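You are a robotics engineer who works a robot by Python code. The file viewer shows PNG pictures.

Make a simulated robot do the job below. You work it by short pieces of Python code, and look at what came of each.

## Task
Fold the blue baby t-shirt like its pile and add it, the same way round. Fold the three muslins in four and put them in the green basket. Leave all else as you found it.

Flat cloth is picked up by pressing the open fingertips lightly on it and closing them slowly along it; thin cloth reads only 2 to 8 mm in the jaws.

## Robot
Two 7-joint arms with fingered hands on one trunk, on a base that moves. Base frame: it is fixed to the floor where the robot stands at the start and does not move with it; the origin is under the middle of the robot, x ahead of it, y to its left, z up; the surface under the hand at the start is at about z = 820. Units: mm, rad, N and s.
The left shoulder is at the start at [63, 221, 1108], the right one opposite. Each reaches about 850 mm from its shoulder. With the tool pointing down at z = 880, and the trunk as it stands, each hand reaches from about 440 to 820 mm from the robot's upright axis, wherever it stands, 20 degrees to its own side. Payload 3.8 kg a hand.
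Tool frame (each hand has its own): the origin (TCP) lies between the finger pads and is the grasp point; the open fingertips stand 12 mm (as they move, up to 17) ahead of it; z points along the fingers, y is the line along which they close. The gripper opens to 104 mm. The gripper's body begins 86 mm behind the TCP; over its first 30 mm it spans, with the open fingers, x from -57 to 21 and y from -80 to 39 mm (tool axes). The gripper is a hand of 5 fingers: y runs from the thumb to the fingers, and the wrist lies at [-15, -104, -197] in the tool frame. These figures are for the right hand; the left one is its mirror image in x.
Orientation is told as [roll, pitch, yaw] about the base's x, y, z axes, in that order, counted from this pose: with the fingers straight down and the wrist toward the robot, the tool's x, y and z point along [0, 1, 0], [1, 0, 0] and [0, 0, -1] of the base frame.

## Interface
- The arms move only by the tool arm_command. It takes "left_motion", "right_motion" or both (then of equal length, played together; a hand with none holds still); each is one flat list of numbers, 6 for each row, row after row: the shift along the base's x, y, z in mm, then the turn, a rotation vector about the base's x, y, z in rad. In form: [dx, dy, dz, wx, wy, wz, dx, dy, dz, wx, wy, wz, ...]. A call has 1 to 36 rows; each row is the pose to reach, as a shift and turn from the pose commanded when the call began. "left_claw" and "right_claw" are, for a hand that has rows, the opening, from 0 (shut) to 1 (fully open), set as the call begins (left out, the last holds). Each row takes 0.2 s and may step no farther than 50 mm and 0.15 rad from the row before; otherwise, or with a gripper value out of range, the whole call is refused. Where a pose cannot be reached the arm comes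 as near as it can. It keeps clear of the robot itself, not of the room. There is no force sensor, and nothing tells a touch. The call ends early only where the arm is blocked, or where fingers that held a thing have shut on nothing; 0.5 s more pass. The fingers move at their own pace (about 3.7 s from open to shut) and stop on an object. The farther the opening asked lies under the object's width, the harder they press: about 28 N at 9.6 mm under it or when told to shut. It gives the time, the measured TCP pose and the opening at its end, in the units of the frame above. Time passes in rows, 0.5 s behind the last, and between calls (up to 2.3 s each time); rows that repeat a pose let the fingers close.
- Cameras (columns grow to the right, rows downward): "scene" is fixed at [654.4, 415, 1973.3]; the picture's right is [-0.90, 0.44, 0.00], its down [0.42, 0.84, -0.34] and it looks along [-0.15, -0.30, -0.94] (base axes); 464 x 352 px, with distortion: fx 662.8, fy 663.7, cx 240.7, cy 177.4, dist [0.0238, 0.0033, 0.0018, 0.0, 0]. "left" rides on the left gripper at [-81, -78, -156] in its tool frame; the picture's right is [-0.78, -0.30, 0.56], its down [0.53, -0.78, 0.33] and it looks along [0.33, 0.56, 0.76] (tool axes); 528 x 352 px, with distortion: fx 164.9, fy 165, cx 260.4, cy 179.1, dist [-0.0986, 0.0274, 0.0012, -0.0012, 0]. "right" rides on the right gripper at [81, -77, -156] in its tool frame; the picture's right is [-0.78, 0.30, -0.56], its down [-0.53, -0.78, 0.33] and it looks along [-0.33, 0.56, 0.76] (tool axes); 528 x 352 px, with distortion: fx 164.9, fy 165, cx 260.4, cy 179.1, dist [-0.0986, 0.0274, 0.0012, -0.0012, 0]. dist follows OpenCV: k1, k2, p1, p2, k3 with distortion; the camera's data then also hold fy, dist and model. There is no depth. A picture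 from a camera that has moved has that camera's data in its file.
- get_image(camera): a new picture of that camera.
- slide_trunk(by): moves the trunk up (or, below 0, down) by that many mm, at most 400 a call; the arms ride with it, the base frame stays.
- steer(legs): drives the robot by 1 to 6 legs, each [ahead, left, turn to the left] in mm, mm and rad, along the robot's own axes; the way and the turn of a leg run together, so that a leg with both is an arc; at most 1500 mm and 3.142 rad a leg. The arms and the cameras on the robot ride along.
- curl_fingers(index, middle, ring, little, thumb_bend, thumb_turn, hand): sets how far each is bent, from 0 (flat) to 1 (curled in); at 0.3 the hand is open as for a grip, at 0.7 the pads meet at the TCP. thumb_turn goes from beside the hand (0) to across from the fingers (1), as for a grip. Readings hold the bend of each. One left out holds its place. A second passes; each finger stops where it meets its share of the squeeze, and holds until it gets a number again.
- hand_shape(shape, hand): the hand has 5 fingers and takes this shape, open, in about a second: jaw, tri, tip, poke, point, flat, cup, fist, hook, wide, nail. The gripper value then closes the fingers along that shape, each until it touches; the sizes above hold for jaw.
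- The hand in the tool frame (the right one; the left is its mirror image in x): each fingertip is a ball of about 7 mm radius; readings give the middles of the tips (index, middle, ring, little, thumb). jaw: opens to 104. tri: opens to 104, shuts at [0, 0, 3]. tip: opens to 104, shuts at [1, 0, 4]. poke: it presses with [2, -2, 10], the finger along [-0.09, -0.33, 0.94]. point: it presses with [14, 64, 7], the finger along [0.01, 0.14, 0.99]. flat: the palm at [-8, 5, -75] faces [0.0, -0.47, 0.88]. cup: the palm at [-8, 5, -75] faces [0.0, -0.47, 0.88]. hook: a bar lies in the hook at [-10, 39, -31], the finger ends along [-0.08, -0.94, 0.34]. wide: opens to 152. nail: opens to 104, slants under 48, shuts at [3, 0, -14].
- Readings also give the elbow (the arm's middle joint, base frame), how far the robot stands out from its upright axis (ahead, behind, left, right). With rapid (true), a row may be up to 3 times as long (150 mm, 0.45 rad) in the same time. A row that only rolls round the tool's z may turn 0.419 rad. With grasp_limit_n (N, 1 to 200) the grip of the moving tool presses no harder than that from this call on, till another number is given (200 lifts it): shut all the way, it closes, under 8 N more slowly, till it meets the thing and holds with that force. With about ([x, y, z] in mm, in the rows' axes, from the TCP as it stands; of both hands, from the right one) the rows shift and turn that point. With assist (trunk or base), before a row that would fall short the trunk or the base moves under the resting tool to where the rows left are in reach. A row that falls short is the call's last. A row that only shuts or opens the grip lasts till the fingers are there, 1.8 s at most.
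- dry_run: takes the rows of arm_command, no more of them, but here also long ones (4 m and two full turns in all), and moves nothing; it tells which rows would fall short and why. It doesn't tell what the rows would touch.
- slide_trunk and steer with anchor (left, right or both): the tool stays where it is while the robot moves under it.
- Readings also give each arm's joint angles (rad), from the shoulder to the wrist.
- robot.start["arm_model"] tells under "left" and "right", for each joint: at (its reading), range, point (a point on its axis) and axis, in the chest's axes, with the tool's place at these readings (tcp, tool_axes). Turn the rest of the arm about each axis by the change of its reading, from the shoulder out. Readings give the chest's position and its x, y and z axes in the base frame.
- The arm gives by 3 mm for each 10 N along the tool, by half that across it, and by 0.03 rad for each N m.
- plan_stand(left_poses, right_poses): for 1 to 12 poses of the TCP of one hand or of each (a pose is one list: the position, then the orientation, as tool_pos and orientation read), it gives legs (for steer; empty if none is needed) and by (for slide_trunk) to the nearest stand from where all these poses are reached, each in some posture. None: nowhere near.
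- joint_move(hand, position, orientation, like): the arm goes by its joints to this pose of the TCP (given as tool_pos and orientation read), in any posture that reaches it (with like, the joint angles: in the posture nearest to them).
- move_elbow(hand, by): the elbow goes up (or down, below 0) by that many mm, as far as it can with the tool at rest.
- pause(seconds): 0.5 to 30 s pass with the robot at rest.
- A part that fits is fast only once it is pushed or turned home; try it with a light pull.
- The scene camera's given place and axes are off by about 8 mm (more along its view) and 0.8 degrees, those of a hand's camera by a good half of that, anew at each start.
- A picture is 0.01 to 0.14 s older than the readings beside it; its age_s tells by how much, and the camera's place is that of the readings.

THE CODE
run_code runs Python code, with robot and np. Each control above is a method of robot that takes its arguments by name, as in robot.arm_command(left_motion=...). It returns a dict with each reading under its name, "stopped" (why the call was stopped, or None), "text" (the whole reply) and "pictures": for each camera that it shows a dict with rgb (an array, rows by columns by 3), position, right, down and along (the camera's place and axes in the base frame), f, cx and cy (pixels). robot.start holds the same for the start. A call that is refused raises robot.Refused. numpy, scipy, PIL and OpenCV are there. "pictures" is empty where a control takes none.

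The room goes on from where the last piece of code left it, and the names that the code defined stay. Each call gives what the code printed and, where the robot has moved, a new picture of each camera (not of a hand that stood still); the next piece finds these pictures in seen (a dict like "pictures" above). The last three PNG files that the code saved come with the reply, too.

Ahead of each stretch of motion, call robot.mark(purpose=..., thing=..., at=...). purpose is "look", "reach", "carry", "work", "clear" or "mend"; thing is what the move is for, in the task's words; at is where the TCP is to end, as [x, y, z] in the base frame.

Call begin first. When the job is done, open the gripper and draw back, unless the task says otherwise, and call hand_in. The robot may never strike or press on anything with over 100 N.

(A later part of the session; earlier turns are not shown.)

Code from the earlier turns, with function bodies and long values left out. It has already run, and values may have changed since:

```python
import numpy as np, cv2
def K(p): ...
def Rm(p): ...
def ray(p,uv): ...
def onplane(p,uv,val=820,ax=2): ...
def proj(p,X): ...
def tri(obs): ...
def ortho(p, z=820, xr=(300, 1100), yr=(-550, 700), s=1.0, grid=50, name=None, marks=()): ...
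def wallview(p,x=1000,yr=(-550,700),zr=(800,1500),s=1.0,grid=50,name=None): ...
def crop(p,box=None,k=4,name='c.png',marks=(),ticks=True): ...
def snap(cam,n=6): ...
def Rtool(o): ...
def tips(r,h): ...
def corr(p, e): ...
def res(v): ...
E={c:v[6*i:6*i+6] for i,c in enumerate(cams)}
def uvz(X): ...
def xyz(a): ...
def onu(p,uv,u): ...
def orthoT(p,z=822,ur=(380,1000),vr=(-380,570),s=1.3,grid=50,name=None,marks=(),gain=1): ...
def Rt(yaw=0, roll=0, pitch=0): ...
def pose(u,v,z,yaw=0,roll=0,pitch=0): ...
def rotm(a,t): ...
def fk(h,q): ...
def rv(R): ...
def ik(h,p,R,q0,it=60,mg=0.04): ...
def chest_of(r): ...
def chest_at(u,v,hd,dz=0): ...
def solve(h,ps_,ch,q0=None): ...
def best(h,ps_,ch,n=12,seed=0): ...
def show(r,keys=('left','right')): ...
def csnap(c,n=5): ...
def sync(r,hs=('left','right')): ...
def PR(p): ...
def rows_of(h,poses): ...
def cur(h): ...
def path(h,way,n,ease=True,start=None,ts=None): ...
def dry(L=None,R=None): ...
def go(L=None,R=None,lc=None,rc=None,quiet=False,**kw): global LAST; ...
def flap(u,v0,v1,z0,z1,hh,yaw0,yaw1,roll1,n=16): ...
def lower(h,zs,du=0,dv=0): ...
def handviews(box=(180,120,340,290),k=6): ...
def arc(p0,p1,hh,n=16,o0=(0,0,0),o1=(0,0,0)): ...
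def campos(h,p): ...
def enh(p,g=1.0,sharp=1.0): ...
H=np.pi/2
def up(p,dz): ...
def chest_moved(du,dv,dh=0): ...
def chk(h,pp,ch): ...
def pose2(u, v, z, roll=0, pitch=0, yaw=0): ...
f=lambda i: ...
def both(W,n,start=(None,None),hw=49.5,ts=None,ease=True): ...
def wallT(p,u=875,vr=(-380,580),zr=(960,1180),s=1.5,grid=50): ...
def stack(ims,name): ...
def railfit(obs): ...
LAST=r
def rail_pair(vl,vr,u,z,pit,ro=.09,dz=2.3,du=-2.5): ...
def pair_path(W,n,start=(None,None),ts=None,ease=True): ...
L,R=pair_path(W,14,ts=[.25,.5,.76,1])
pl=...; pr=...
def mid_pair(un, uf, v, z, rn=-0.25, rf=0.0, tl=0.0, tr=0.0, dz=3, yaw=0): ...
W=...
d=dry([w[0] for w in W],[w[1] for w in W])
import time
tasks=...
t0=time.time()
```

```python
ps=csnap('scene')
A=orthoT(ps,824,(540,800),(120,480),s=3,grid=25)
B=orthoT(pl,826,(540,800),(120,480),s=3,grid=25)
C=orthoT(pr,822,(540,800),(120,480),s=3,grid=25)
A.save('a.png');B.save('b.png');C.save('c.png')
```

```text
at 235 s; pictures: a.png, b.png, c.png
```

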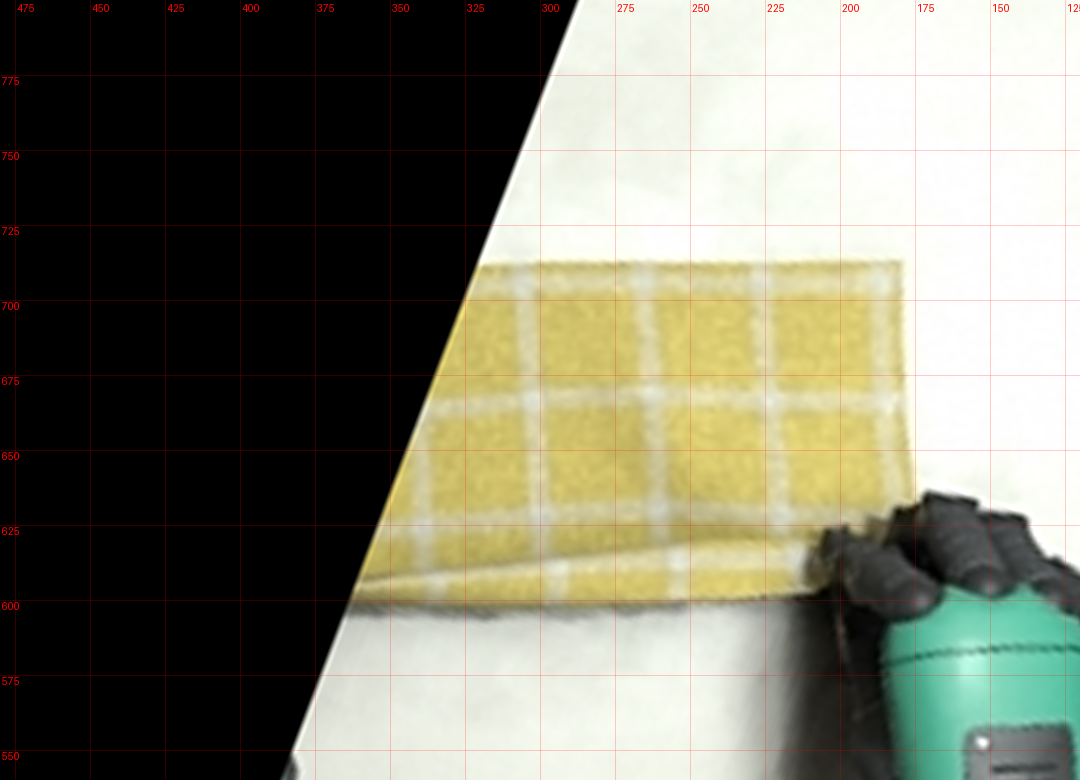

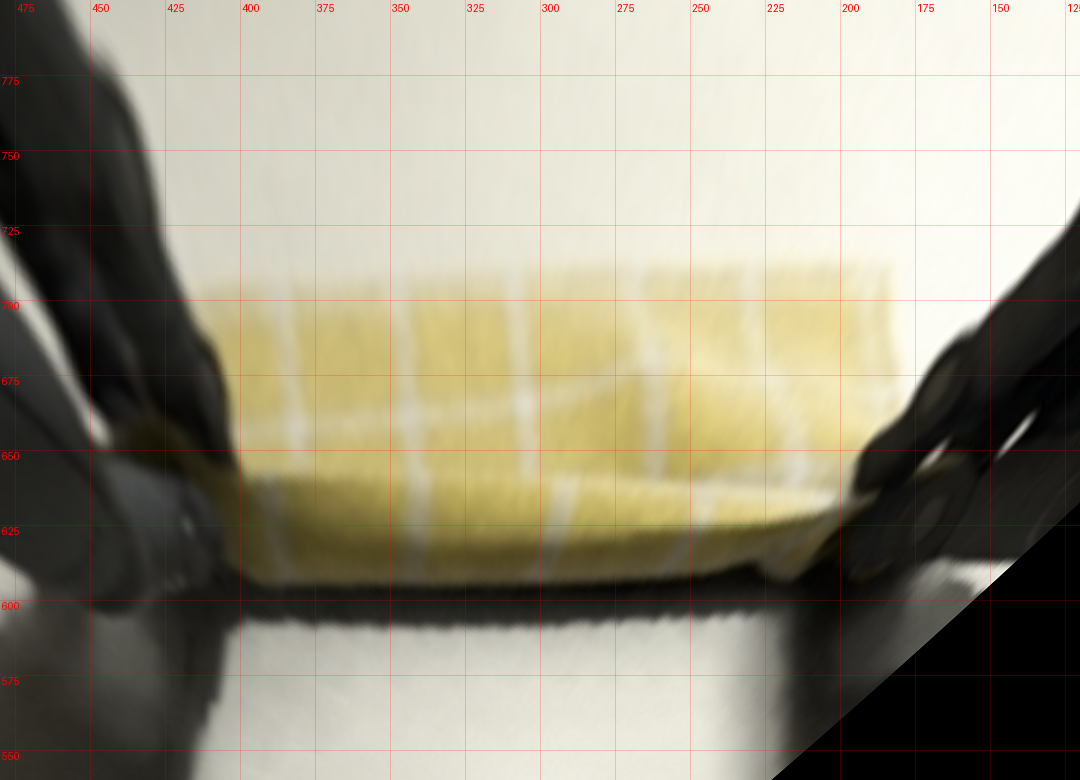

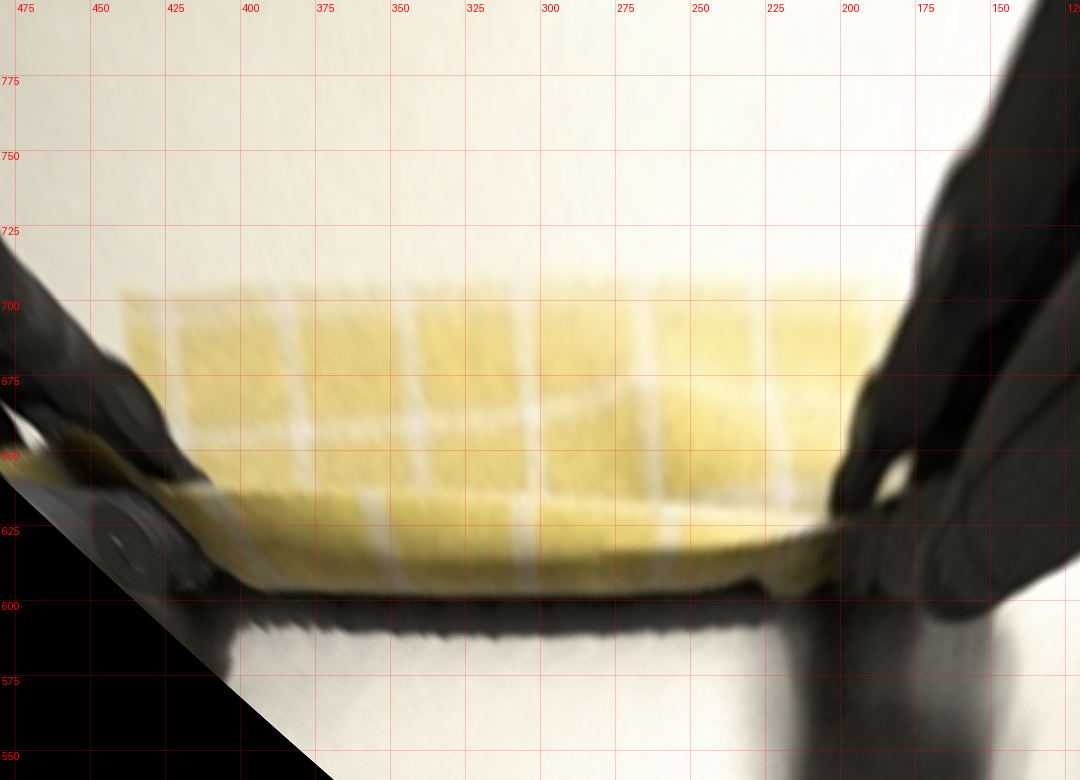

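```python
W=[rail_pair(405,198,600,842,-.47),rail_pair(405,198,584,848,-.47),rail_pair(403,200,572,868,-.45)]
robot.mark(purpose='clear',thing='yellow muslin',at=[float(x) for x in W[-1][1][:3]])
L,R=pair_path(W,7,ts=[.35,.72,1],ease=False)
W2=[(pose(580,385,900,-.7,0,-.35),pose(625,225,900,.75,0,-.25)),mid_pair(608,694,307,885)]
L2,R2=pair_path(W2,14,start=(L[-1],R[-1]))
d=dry(L+L2,R+R2)
print([round(float(np.linalg.norm(campos('left',a)-campos('right',b)))) for a,b in zip(L2,R2)])
if 'every row' in d['text']:
    r=go(L,R,lc=.3,rc=.3,quiet=True)
    ps=csnap('scene');pl=csnap('left');pr=csnap('right')
    A=orthoT(ps,824,(540,800),(120,480),s=3,grid=25,name='a.png')
    B=orthoT(pl,826,(540,800),(120,480),s=3,grid=25,name='b.png')
    C=orthoT(pr,822,(540,800),(120,480),s=3,grid=25,name='c.png')
```

```text
every row is in reach
left fingertips at the last pose, as now bent (base frame): [[626.0, 242.0, 882.0], [644.0, 240.0, 888.0], [660.0, 247.0, 897.0], [671.0, 242.0, 910.0], [635.0, 251.0, 887.0]]
right fingertips at the last pose, as now bent (base frame): [[713.0, 247.0, 877.0], [732.0, 242.0, 879.0], [746.0, 239.0, 884.0], [762.0, 239.0, 894.0], [717.0, 235.0, 880.0]]
[76, 84, 94, 107, 122, 140, 162, 180, 192, 198, 201, 202, 201, 199]
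at 237 s; pictures: scene, right, left, a.png, b.png, c.png
```

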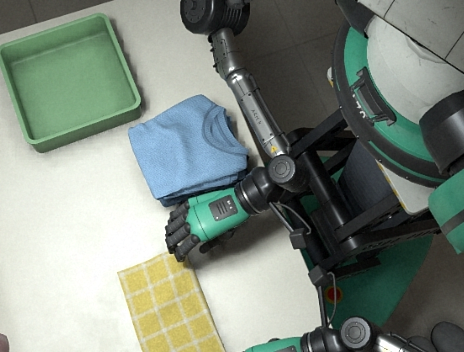

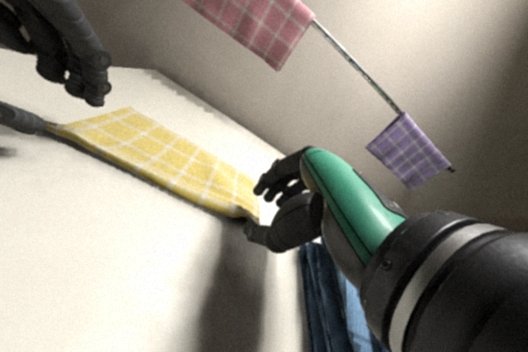

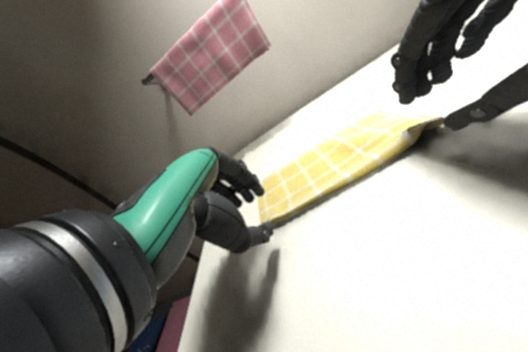

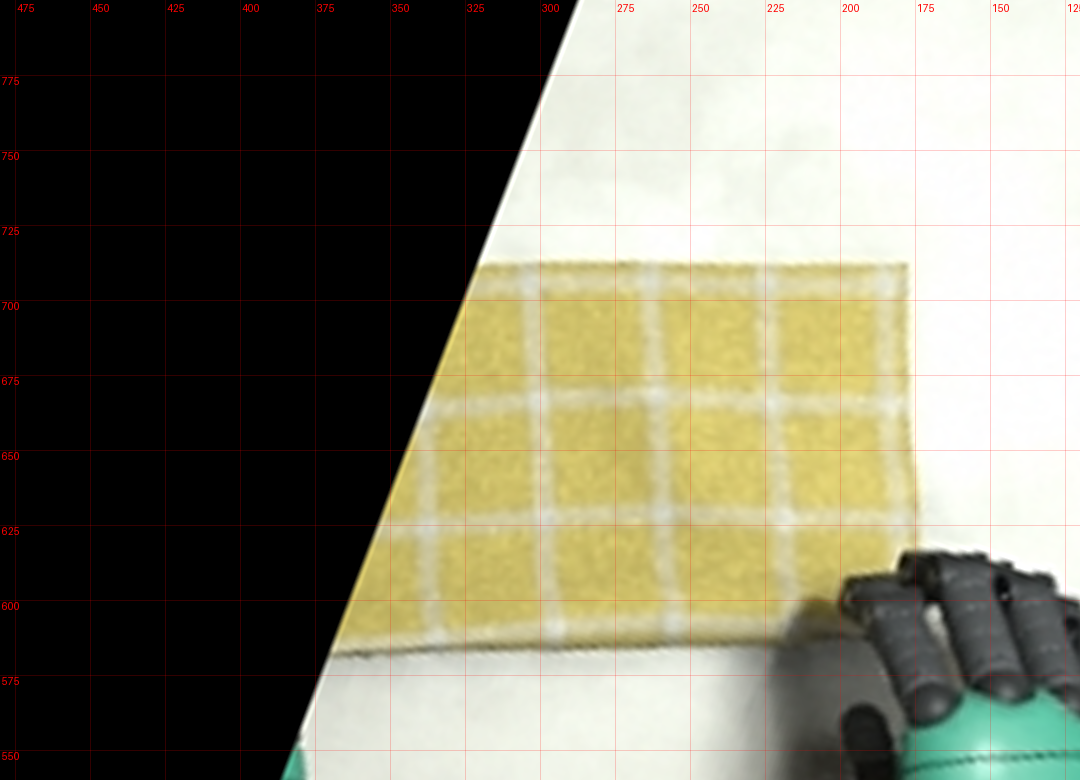

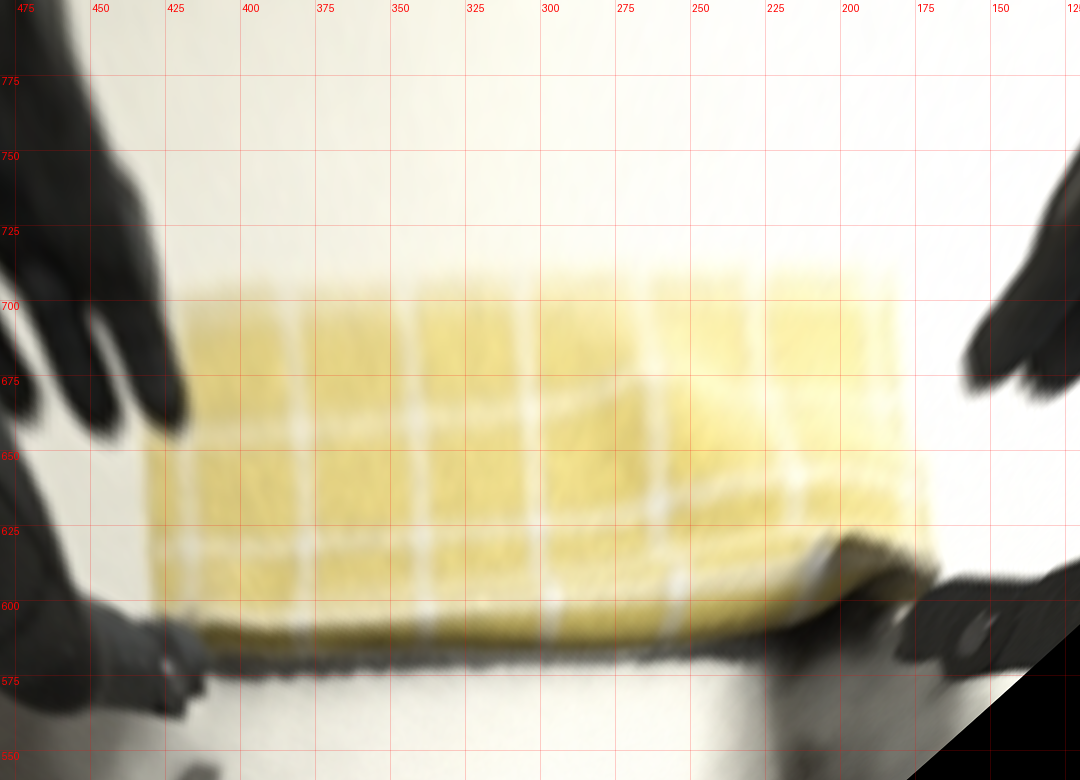

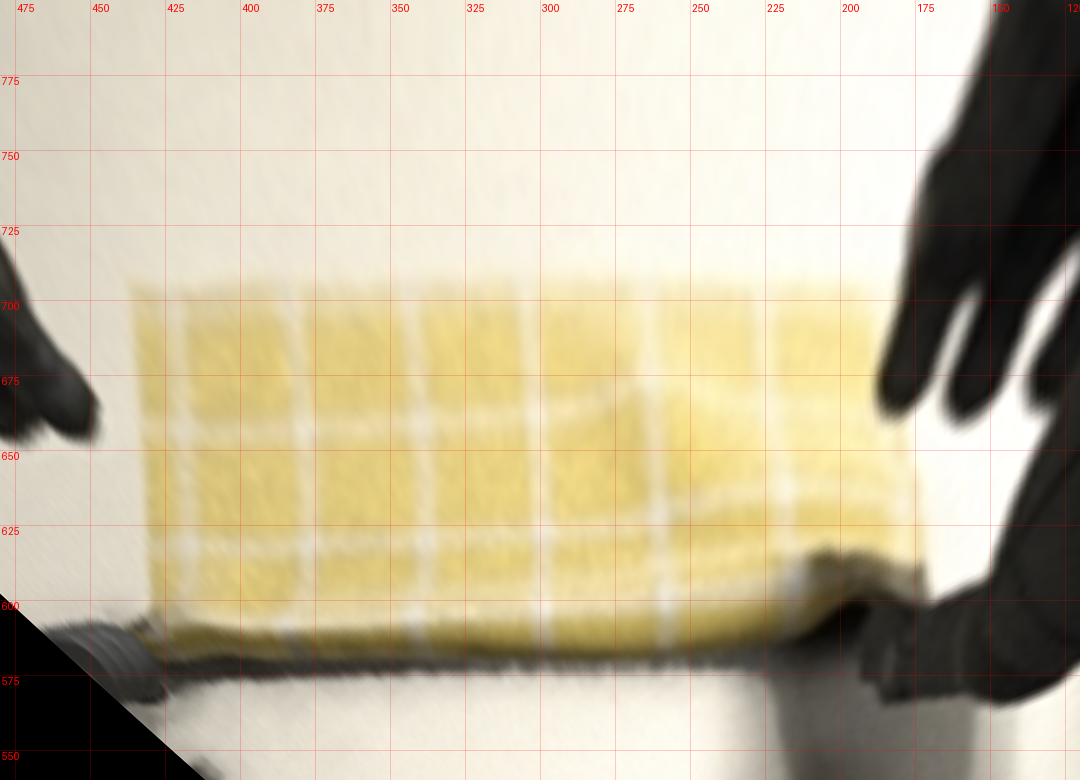

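```python
def mid_pair2(pn,pf,z,rn=-.25,rf=0.,tl=0.,tr=0.,dz=3,yaw=0):
    return pose(pn[0],pn[1],z+dz,-H+yaw,tl,rn),pose(pf[0],pf[1],z-dz,H+yaw,tr,rf)
W2=[(pose(580,385,895,-.7,0,-.35),pose(625,225,895,.75,0,-.25)),mid_pair2((603,303),(690,307),868)]
robot.mark(purpose='reach',thing='yellow muslin',at=[float(x) for x in mid_pair2((603,303),(690,307),831)[1][:3]])
L2,R2=pair_path(W2,15)
d=dry(L2,R2)
if 'every row' in d['text']:
    r=go(L2,R2)
    print(uvz(tips(r,'left')).round(1)); print(uvz(tips(r,'right')).round(1))
    ps=csnap('scene');pl=csnap('left');pr=csnap('right')
    B=orthoT(pl,826,(540,800),(120,480),s=3,grid=25,name='b.png')
    C=orthoT(pr,822,(540,800),(120,480),s=3,grid=25,name='c.png')
```

```text
every row is in reach
left fingertips at the last pose, as now bent (base frame): [[622.0, 223.0, 866.0], [638.0, 222.0, 870.0], [654.0, 220.0, 878.0], [664.0, 217.0, 893.0], [632.0, 269.0, 868.0]]
right fingertips at the last pose, as now bent (base frame): [[712.0, 265.0, 861.0], [728.0, 264.0, 861.0], [745.0, 262.0, 864.0], [761.0, 264.0, 878.0], [714.0, 219.0, 862.0]]
left at [604.4 302.4 870.1] err [ 1.4 -0.6 -0.9] rot [ 0.004 -0.     0.002] w 33.3 q [ 1.08  1.04 -1.35  1.92  1.6  -0.82 -1.04] elb [ 324.  616. 1128.]
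right at [690.8 306.4 865.5] err [ 0.8 -0.6  0.5] rot [-0.002  0.004 -0.002] w 31.7 q [ 1.24  0.12 -1.39  1.05  1.57 -0.96 -0.72] elb [ 506.  -57. 1105.]
[[599.6 279.7 864.2]
 [615.7 279.1 869.3]
 [632.  279.5 876.8]
 [641.5 277.  891.6]
 [605.1 326.5 867.5]]
[[685.  328.2 861.4]
 [700.7 328.6 861. ]
 [718.2 329.3 864.6]
 [733.  331.9 877.9]
 [690.4 283.5 862.7]]
at 241 s; pictures: scene, right, left, b.png, c.png
```

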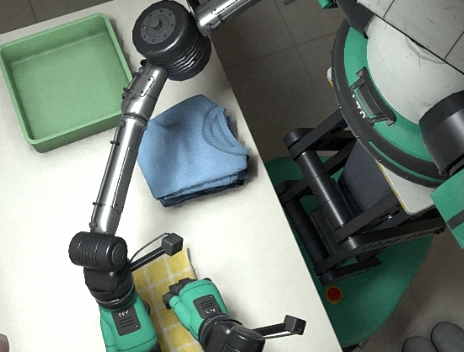

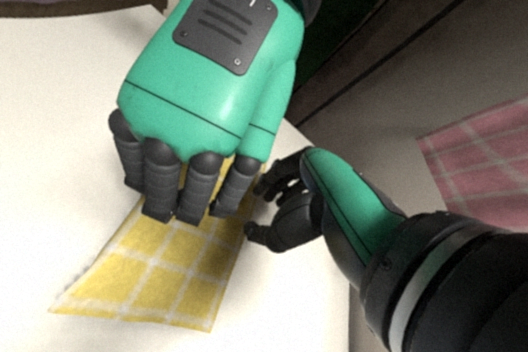

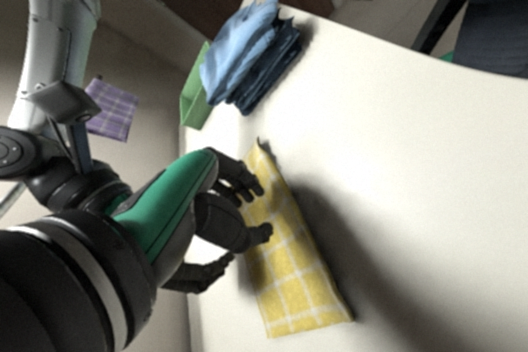

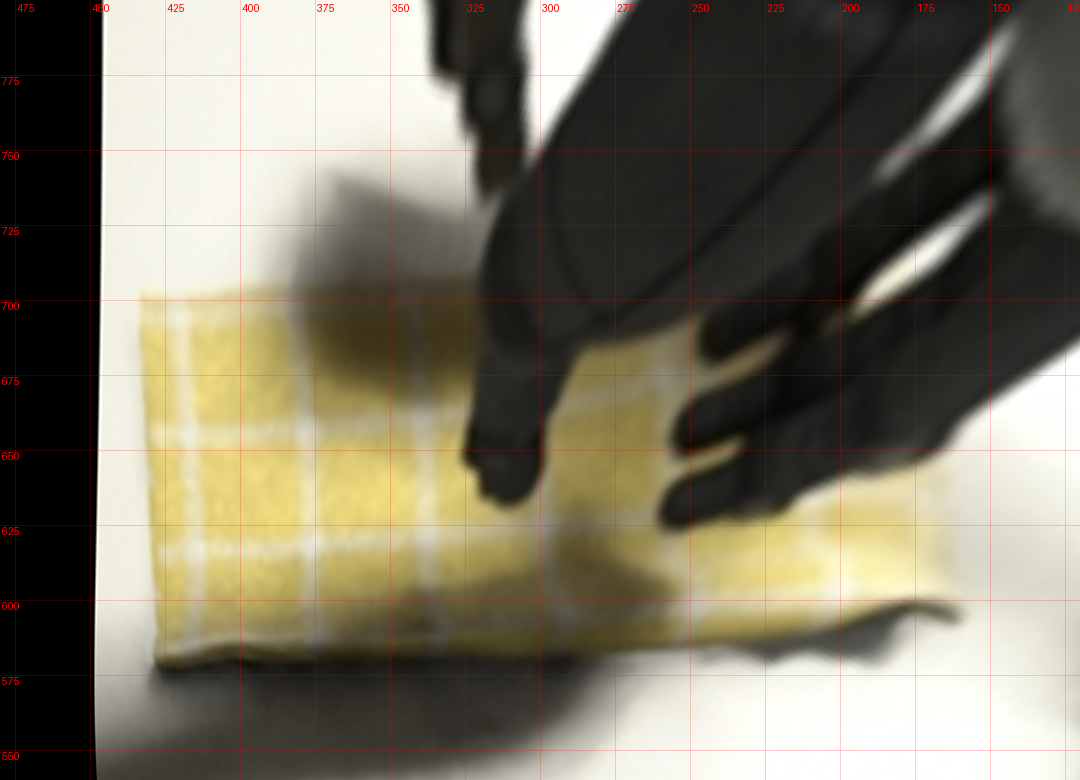

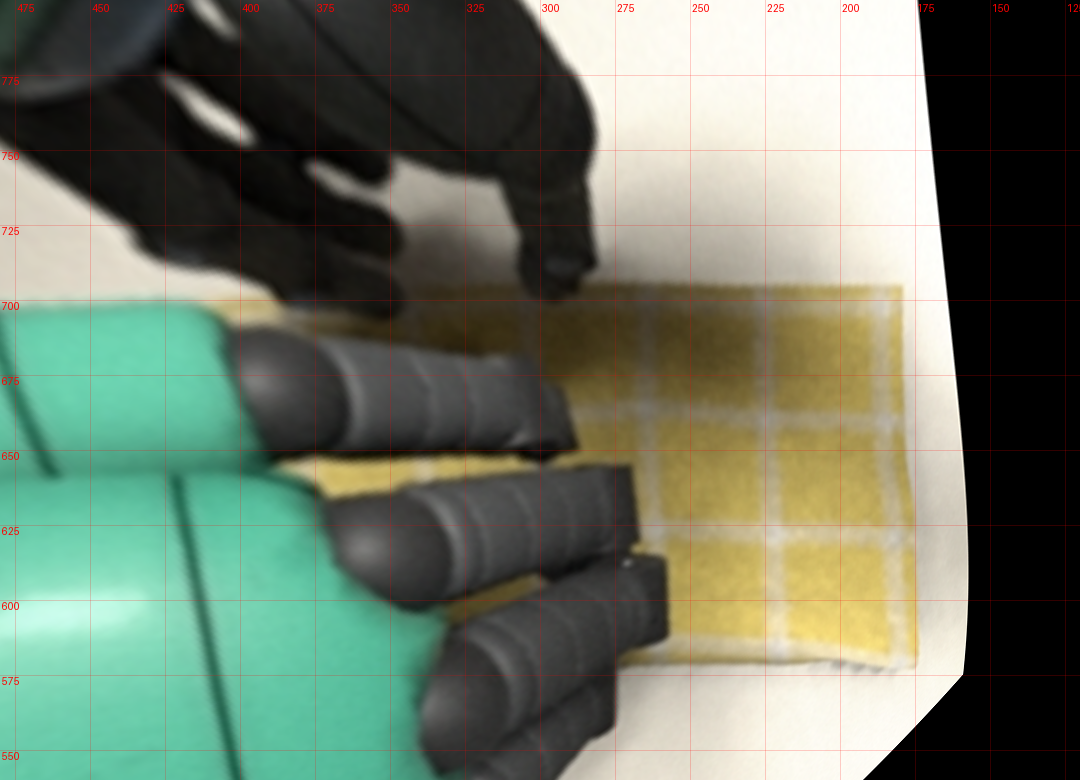

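```python
W=[(pose(601,303,833,-H,-.05,-.22),pose(683,307,826.5,H,.025,0))]
L,R=pair_path(W,5)
d=dry(L,R)
if 'every row' in d['text']:
    r=go(L,R)
    print(uvz(tips(r,'left')).round(1)); print(uvz(tips(r,'right')).round(1))
    o=handviews()
```

```text
every row is in reach
left fingertips at the last pose, as now bent (base frame): [[620.0, 223.0, 829.0], [636.0, 222.0, 833.0], [652.0, 221.0, 840.0], [663.0, 218.0, 855.0], [630.0, 270.0, 829.0]]
right fingertips at the last pose, as now bent (base frame): [[705.0, 265.0, 823.0], [721.0, 264.0, 823.0], [738.0, 263.0, 826.0], [754.0, 264.0, 840.0], [707.0, 219.0, 823.0]]
left at [601.7 302.6 836.1] err [ 0.7 -0.4  3.1] rot [ 0.004 -0.007  0.003] w 32.3 q [ 1.    1.01 -1.35  1.84  1.67 -0.77 -1.16] elb [ 321.  611. 1112.]
right at [683.5 306.  830.1] err [ 0.5 -1.   3.6] rot [ 0.001 -0.    -0.004] w 32.0 q [ 1.17  0.12 -1.38  1.02  1.56 -0.9  -0.78] elb [ 497.  -56. 1085.]
[[597.  281.4 832.9]
 [613.6 281.5 837.5]
 [629.  285.  843.5]
 [639.6 283.2 857.8]
 [603.4 323.1 833.5]]
[[677.8 327.9 826.6]
 [693.5 328.4 826.3]
 [711.  328.9 830. ]
 [725.7 331.1 843.4]
 [683.9 281.9 826.9]]
at 243 s; pictures: scene, right, left, a.png, b.png
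```

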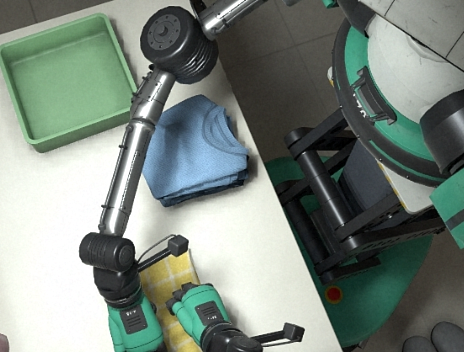

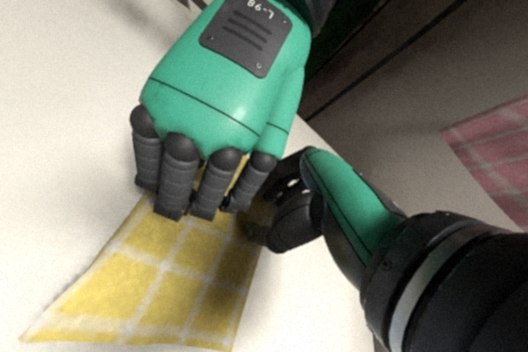

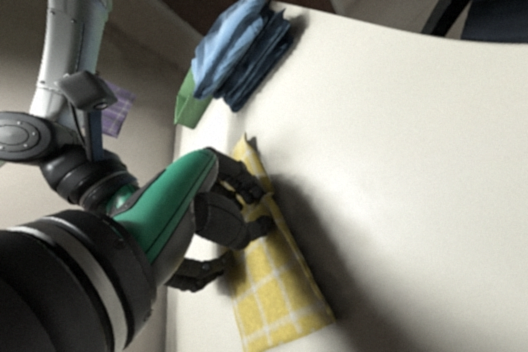

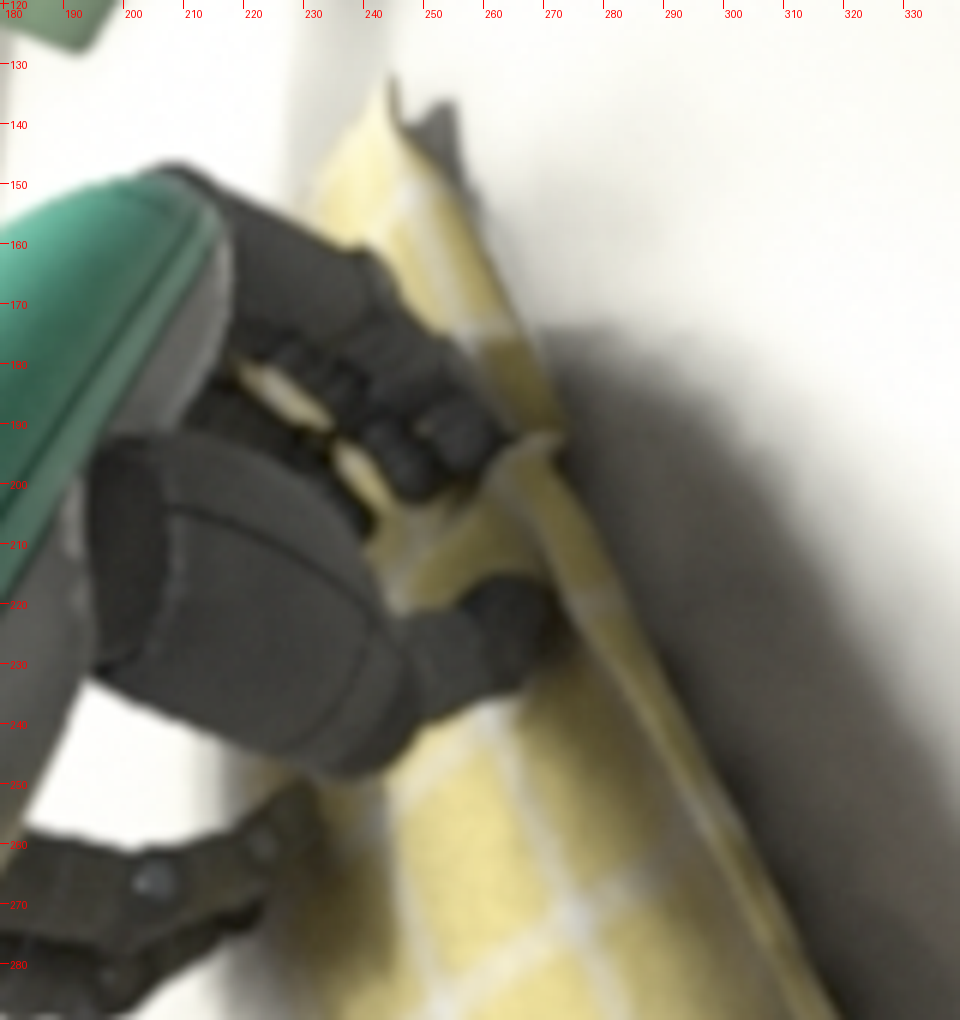

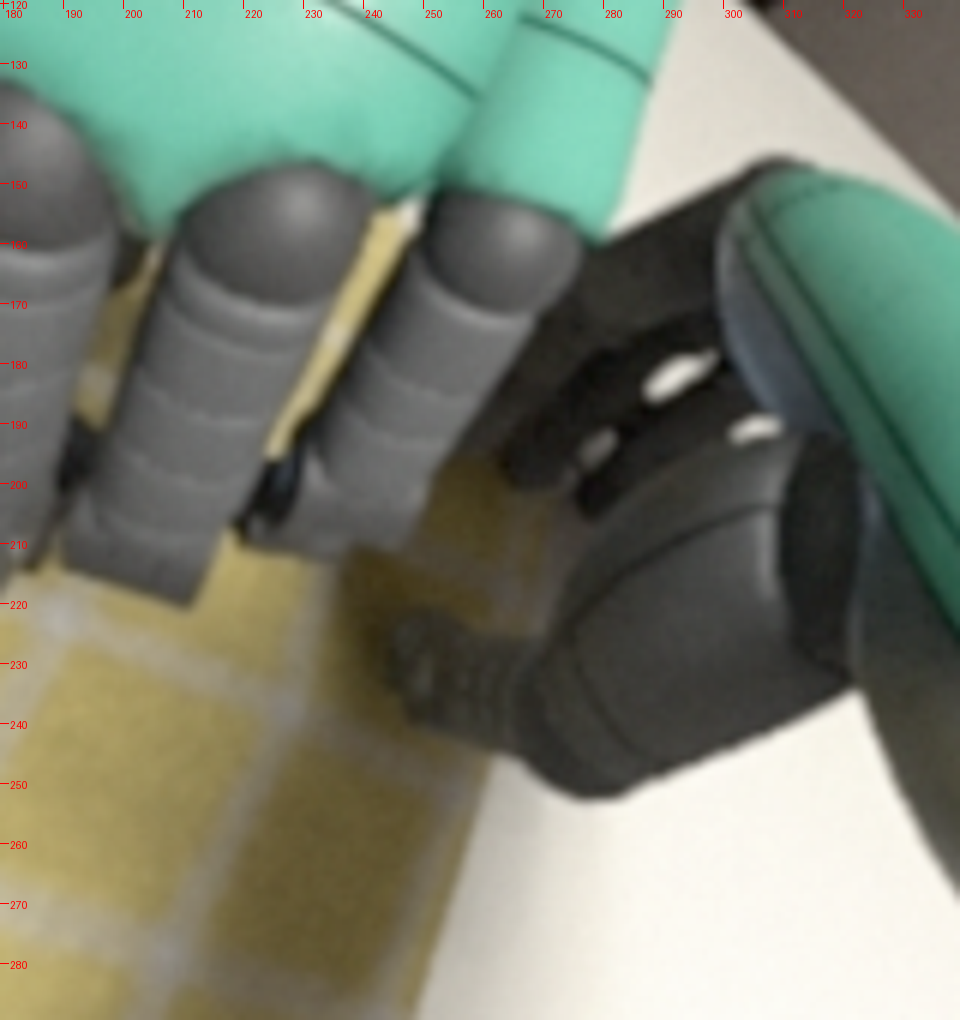

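```python
r=go([cur('left')],[cur('right')],lc=0,rc=0)
print(uvz(tips(r,'left')).round(1)); print(uvz(tips(r,'right')).round(1))
robot.mark(purpose='work',thing='yellow muslin',at=[float(x) for x in xyz([684,307,1000])])
W=[(pose(600,303,885,-H,-.05,-.22),pose(684,307,879,H,.025,0))]
L,R=pair_path(W,6)
r=go(L,R)
pl=csnap('left');pr=csnap('right')
for p,n,b in ((pl,'a.png',(160,90,400,352)),(pr,'b.png',(40,110,330,352))):
    q=dict(p);q['rgb']=(255*(p['rgb']/255.)**.7).astype(np.uint8);crop(q,b,4,n)
```

```text
left at [603.3 302.  837. ] err [ 2.3 -1.   4. ] rot [ 0.002 -0.008  0.003] w 5.2 q [ 1.    1.01 -1.35  1.83  1.68 -0.77 -1.17] elb [ 322.  610. 1112.]
right at [683.2 306.6 830.5] err [ 0.2 -0.4  4. ] rot [ 0.003 -0.    -0.005] w 0.0 q [ 1.17  0.12 -1.38  1.02  1.56 -0.89 -0.78] elb [ 497.  -56. 1085.]
[[601.3 290.4 833.1]
 [615.2 293.5 835.8]
 [630.3 298.8 843.3]
 [642.5 297.4 858.8]
 [601.3 302.8 837.5]]
[[677.2 310.1 826.8]
 [696.4 308.1 827.4]
 [710.1 305.3 830.3]
 [726.3 307.7 842.3]
 [684.1 296.9 826.3]]
left at [601.5 302.6 885.3] err [ 1.5 -0.4  0.3] rot [ 0.005 -0.002  0.002] w 2.9 q [ 1.06  1.05 -1.3   1.92  1.69 -0.85 -1.08] elb [ 319.  619. 1129.]
right at [684.4 305.9 879.5] err [ 0.4 -1.1  0.5] rot [ 0.001  0.001 -0.004] w 0.0 q [ 1.25  0.17 -1.38  1.13  1.57 -0.95 -0.68] elb [ 508.  -70. 1107.]
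at 247 s; pictures: scene, right, left, a.png, b.png
```

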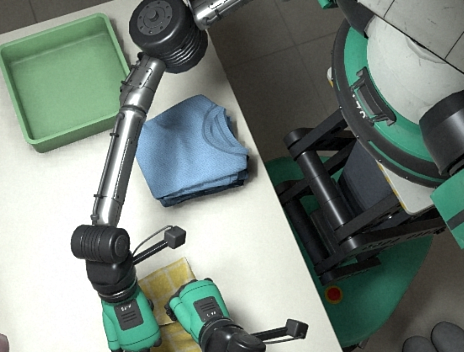

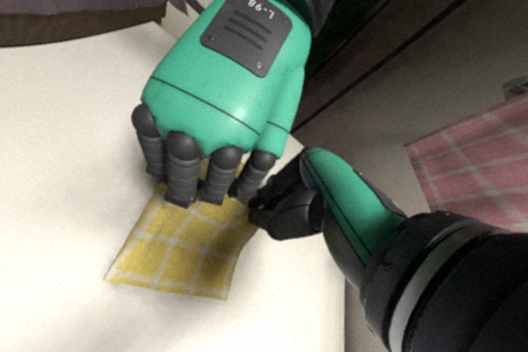

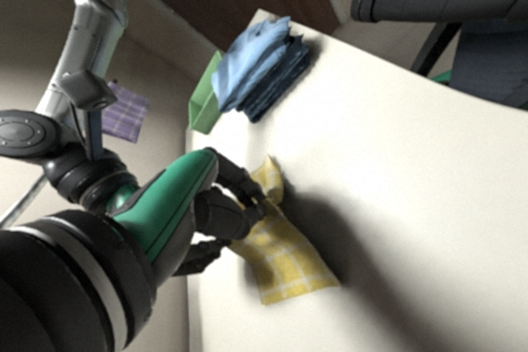

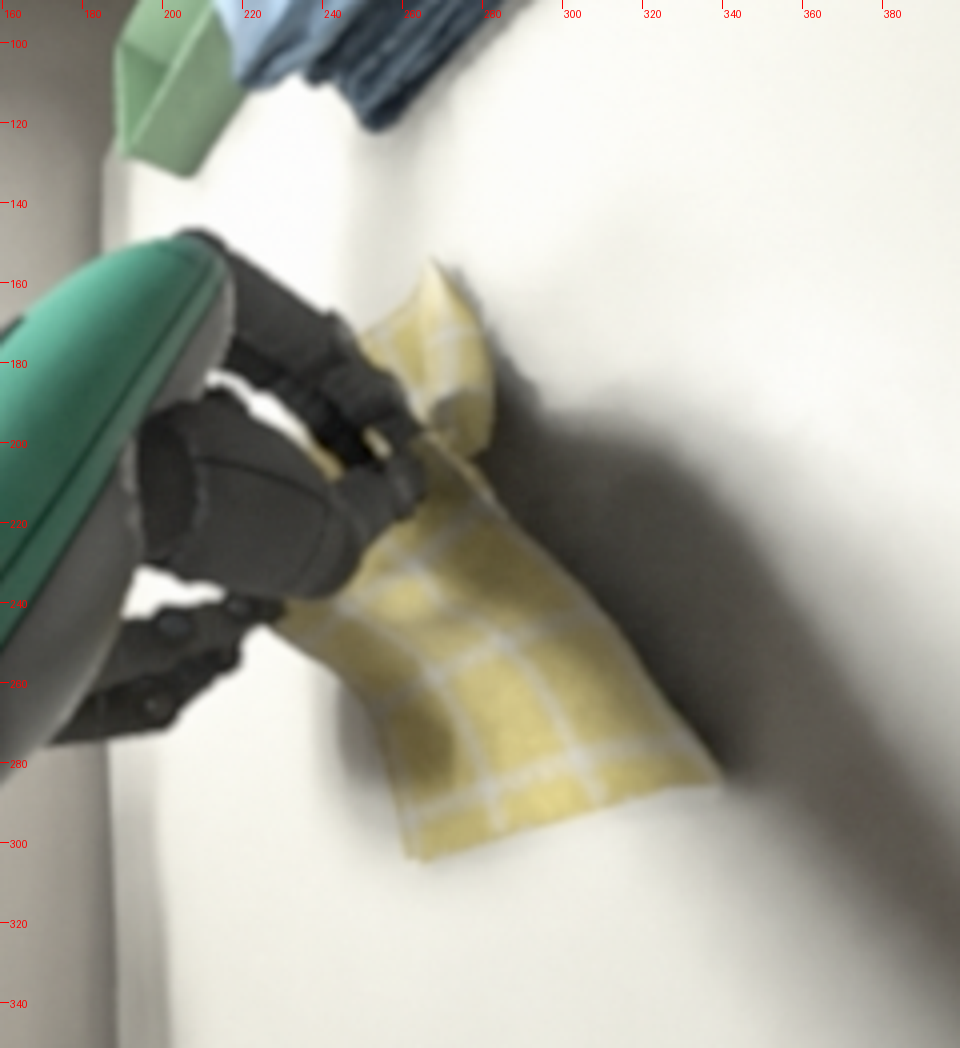

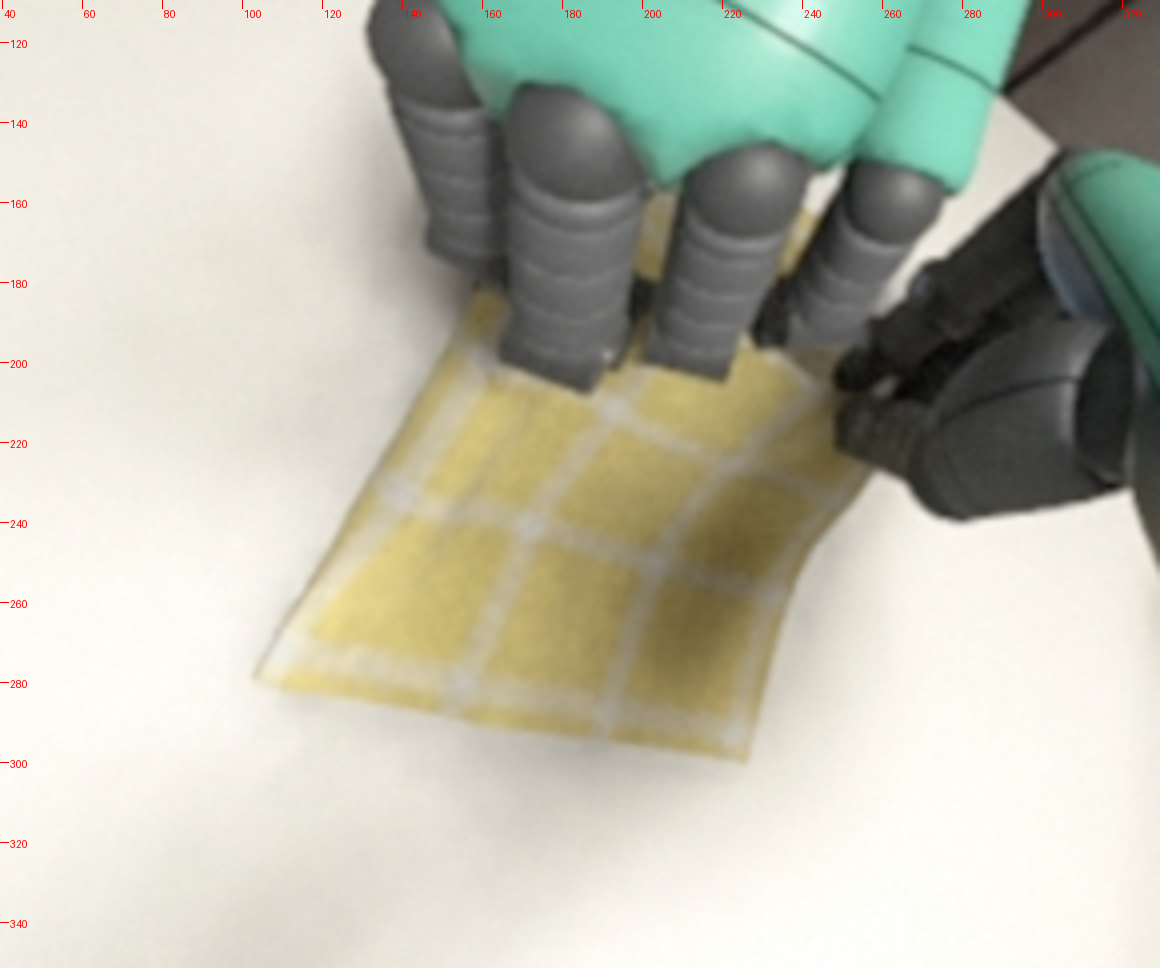

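```python
ps=csnap('scene')
A=orthoT(ps,250,(-300,700),(-500,600),s=1,grid=100,name='a.png',gain=1.6)
p0=robot.start['pictures']['scene']
try:
    B=orthoT(corr(p0,E['scene']),250,(-300,700),(-500,600),s=1,grid=100,name='b.png',gain=1.6)
except Exception as e: print(e)
print(robot.start['stands out'])
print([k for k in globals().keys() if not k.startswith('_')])
```

```text
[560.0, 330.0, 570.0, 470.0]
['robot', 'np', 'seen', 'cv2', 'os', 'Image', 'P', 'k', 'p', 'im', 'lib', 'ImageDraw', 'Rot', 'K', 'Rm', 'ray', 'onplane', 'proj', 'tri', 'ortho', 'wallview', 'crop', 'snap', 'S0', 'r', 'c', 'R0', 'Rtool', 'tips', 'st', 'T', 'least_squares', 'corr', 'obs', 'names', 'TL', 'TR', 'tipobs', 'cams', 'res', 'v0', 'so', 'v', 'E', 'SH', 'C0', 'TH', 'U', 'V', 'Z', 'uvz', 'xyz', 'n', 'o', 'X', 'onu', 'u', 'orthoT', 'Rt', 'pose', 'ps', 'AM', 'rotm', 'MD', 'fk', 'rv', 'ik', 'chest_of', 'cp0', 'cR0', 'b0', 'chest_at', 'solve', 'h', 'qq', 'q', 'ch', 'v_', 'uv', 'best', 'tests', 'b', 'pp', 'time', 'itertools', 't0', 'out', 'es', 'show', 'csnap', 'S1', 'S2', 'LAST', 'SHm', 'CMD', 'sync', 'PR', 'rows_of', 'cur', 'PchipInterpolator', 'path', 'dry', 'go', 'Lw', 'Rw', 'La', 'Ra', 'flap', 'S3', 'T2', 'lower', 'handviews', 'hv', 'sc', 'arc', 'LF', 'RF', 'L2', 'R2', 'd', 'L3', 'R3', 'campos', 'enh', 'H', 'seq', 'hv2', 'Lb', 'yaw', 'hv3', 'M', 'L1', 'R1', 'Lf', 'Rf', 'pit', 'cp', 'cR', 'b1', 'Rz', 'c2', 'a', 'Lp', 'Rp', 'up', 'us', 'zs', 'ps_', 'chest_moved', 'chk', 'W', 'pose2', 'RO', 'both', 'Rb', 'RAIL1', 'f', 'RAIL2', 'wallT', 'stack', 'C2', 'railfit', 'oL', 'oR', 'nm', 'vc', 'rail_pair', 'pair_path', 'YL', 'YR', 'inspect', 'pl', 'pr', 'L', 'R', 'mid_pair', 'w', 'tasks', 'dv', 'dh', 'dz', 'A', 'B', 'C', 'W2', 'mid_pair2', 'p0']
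at 247 s; pictures: a.png, b.png
```

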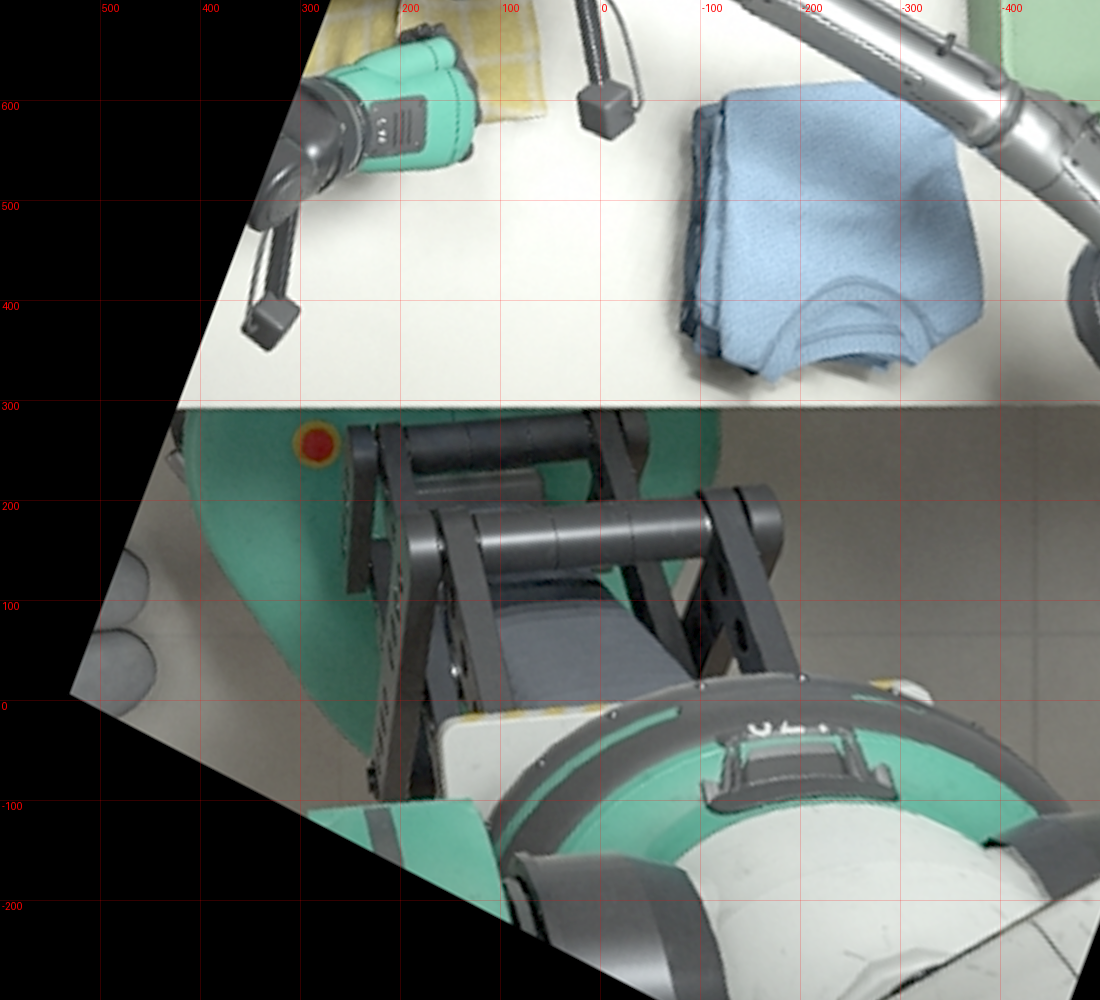

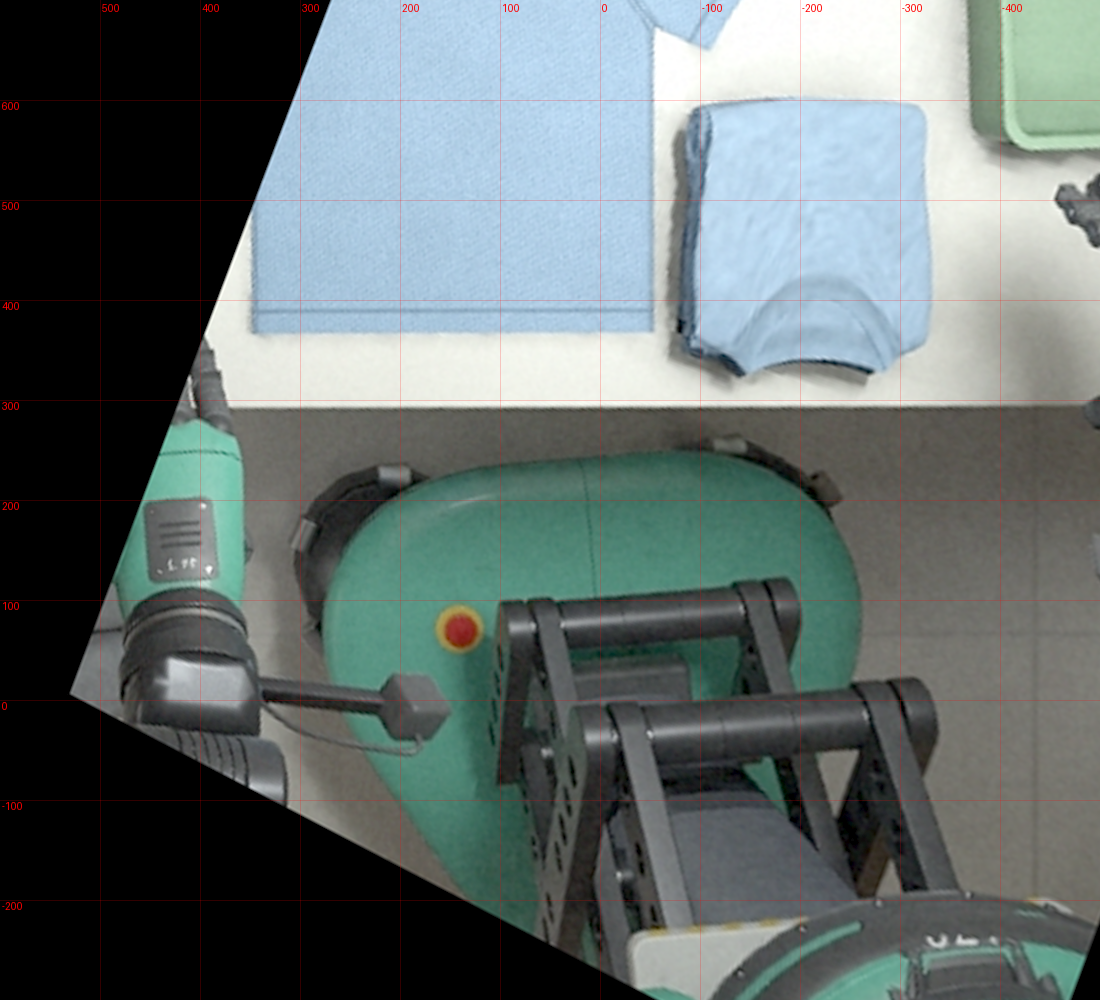

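```python
tasks={'bask_hi':mid_pair(641,725,-110,1005,rn=-.22),'bask_end':mid_pair(641,725,-240,848,rn=-.22),
'purple':rail_pair(-87,-283,879,1124,-.25),'purple15':rail_pair(-87,-283,879,1124,-.15),'pink':rail_pair(477,283,879,1124,-.25),'far':mid_pair(670,754,120,832),
'near_lay0':rail_pair(405,200,650,945,-.3),'near_lay':rail_pair(405,200,520,842,-.47),'near_pinch':mid_pair(520,604,303,832),'near_lift':mid_pair(520,604,303,1000)}
for dv,dh in [(-100,-.1),(-115,-.12),(-130,-.09),(-130,0),(-150,0),(-80,-.2)]:
    ch=chest_moved(0,dv,dh)
    print(dv,dh,{k:(chk('left',[w[0]],ch)[0],chk('right',[w[1]],ch)[0]) for k,w in tasks.items()})
```

```text
-100 -0.1 {'bask_hi': (0, 0), 'bask_end': (0, 0), 'purple': (0, 0), 'purple15': (0, 0), 'pink': (0, 57), 'far': (0, 0), 'near_lay0': (0, 0), 'near_lay': (0, 0), 'near_pinch': (0, 0), 'near_lift': (0, 0)}
-115 -0.12 {'bask_hi': (0, 0), 'bask_end': (0, 0), 'purple': (0, 0), 'purple15': (0, 0), 'pink': (0, 74), 'far': (0, 3), 'near_lay0': (0, 0), 'near_lay': (0, 0), 'near_pinch': (0, 0), 'near_lift': (0, 0)}
-130 -0.09 {'bask_hi': (0, 0), 'bask_end': (0, 0), 'purple': (0, 0), 'purple15': (0, 0), 'pink': (0, 75), 'far': (0, 2), 'near_lay0': (0, 0), 'near_lay': (0, 0), 'near_pinch': (0, 1), 'near_lift': (0, 0)}
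-130 0 {'bask_hi': (0, 0), 'bask_end': (0, 0), 'purple': (0, 0), 'purple15': (6, 0), 'pink': (0, 49), 'far': (0, 0), 'near_lay0': (0, 0), 'near_lay': (0, 0), 'near_pinch': (0, 0), 'near_lift': (0, 0)}
-150 0 {'bask_hi': (0, 0), 'bask_end': (0, 0), 'purple': (0, 0), 'purple15': (0, 0), 'pink': (0, 62), 'far': (0, 0), 'near_lay0': (0, 0), 'near_lay': (0, 0), 'near_pinch': (0, 0), 'near_lift': (0, 0)}
-80 -0.2 {'bask_hi': (0, 0), 'bask_end': (0, 0), 'purple': (0, 0), 'purple15': (0, 0), 'pink': (0, 77), 'far': (0, 11), 'near_lay0': (0, 0), 'near_lay': (0, 0), 'near_pinch': (0, 0), 'near_lift': (0, 0)}
at 247 s; pictures: none, as the robot has not moved
```

```python
def margin(h,p,ch,dirn):
    # how much farther along dirn the pose is still reached
    for k in (0,10,20,30,45):
        q=list(p); q[:3]=list(np.array(p[:3])+xyz(np.array(dirn)*k))
        if chk(h,[q],ch)[0]>1: return k-10 if k else -chk(h,[q],ch)[0]
    return 45
for du,dv,dh in [(0,-100,-.1),(30,-100,-.08),(40,-110,-.03),(40,-90,-.1),(20,-120,0)]:
    ch=chest_moved(du,dv,dh)
    o={}
    for ro,pit in [(.09,-.25),(.3,-.25),(.3,-.4)]:
        o[(ro,pit)]=margin('right',pose2(882,283,1122,ro,pit),ch,[.8,.6,0])
    print(du,dv,dh,o,'bask',margin('left',mid_pair(641,725,-240,848,rn=-.22)[0],ch,[0,-1,0]),'purple',margin('left',rail_pair(-87,-283,879,1124,-.25)[0],ch,[.7,-.7,0]),'pinch',margin('right',mid_pair(520,604,303,832)[1],ch,[.5,.8,0]),[chk('left',[w[0]],ch)[0]+chk('right',[w[1]],ch)[0] for w in (tasks['near_lay'],tasks['near_lift'],tasks['near_pinch'])])
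```

```text
0 -100 -0.1 {(0.09, -0.25): -58, (0.3, -0.25): -33, (0.3, -0.4): -24} bask 10 purple 10 pinch 20 [0, 0, 0]
30 -100 -0.08 {(0.09, -0.25): -36, (0.3, -0.25): -10, (0.3, -0.4): 0} bask 20 purple 35 pinch 45 [0, 0, 0]
40 -110 -0.03 {(0.09, -0.25): -27, (0.3, -0.25): 0, (0.3, -0.4): 10} bask 20 purple 35 pinch 45 [0, 0, 0]
40 -90 -0.1 {(0.09, -0.25): -30, (0.3, -0.25): -4, (0.3, -0.4): 10} bask 20 purple 35 pinch 45 [0, 0, 0]
20 -120 0 {(0.09, -0.25): -34, (0.3, -0.25): -10, (0.3, -0.4): 0} bask 10 purple 20 pinch 45 [0, 0, 0]
at 247 s; pictures: none, as the robot has not moved
```

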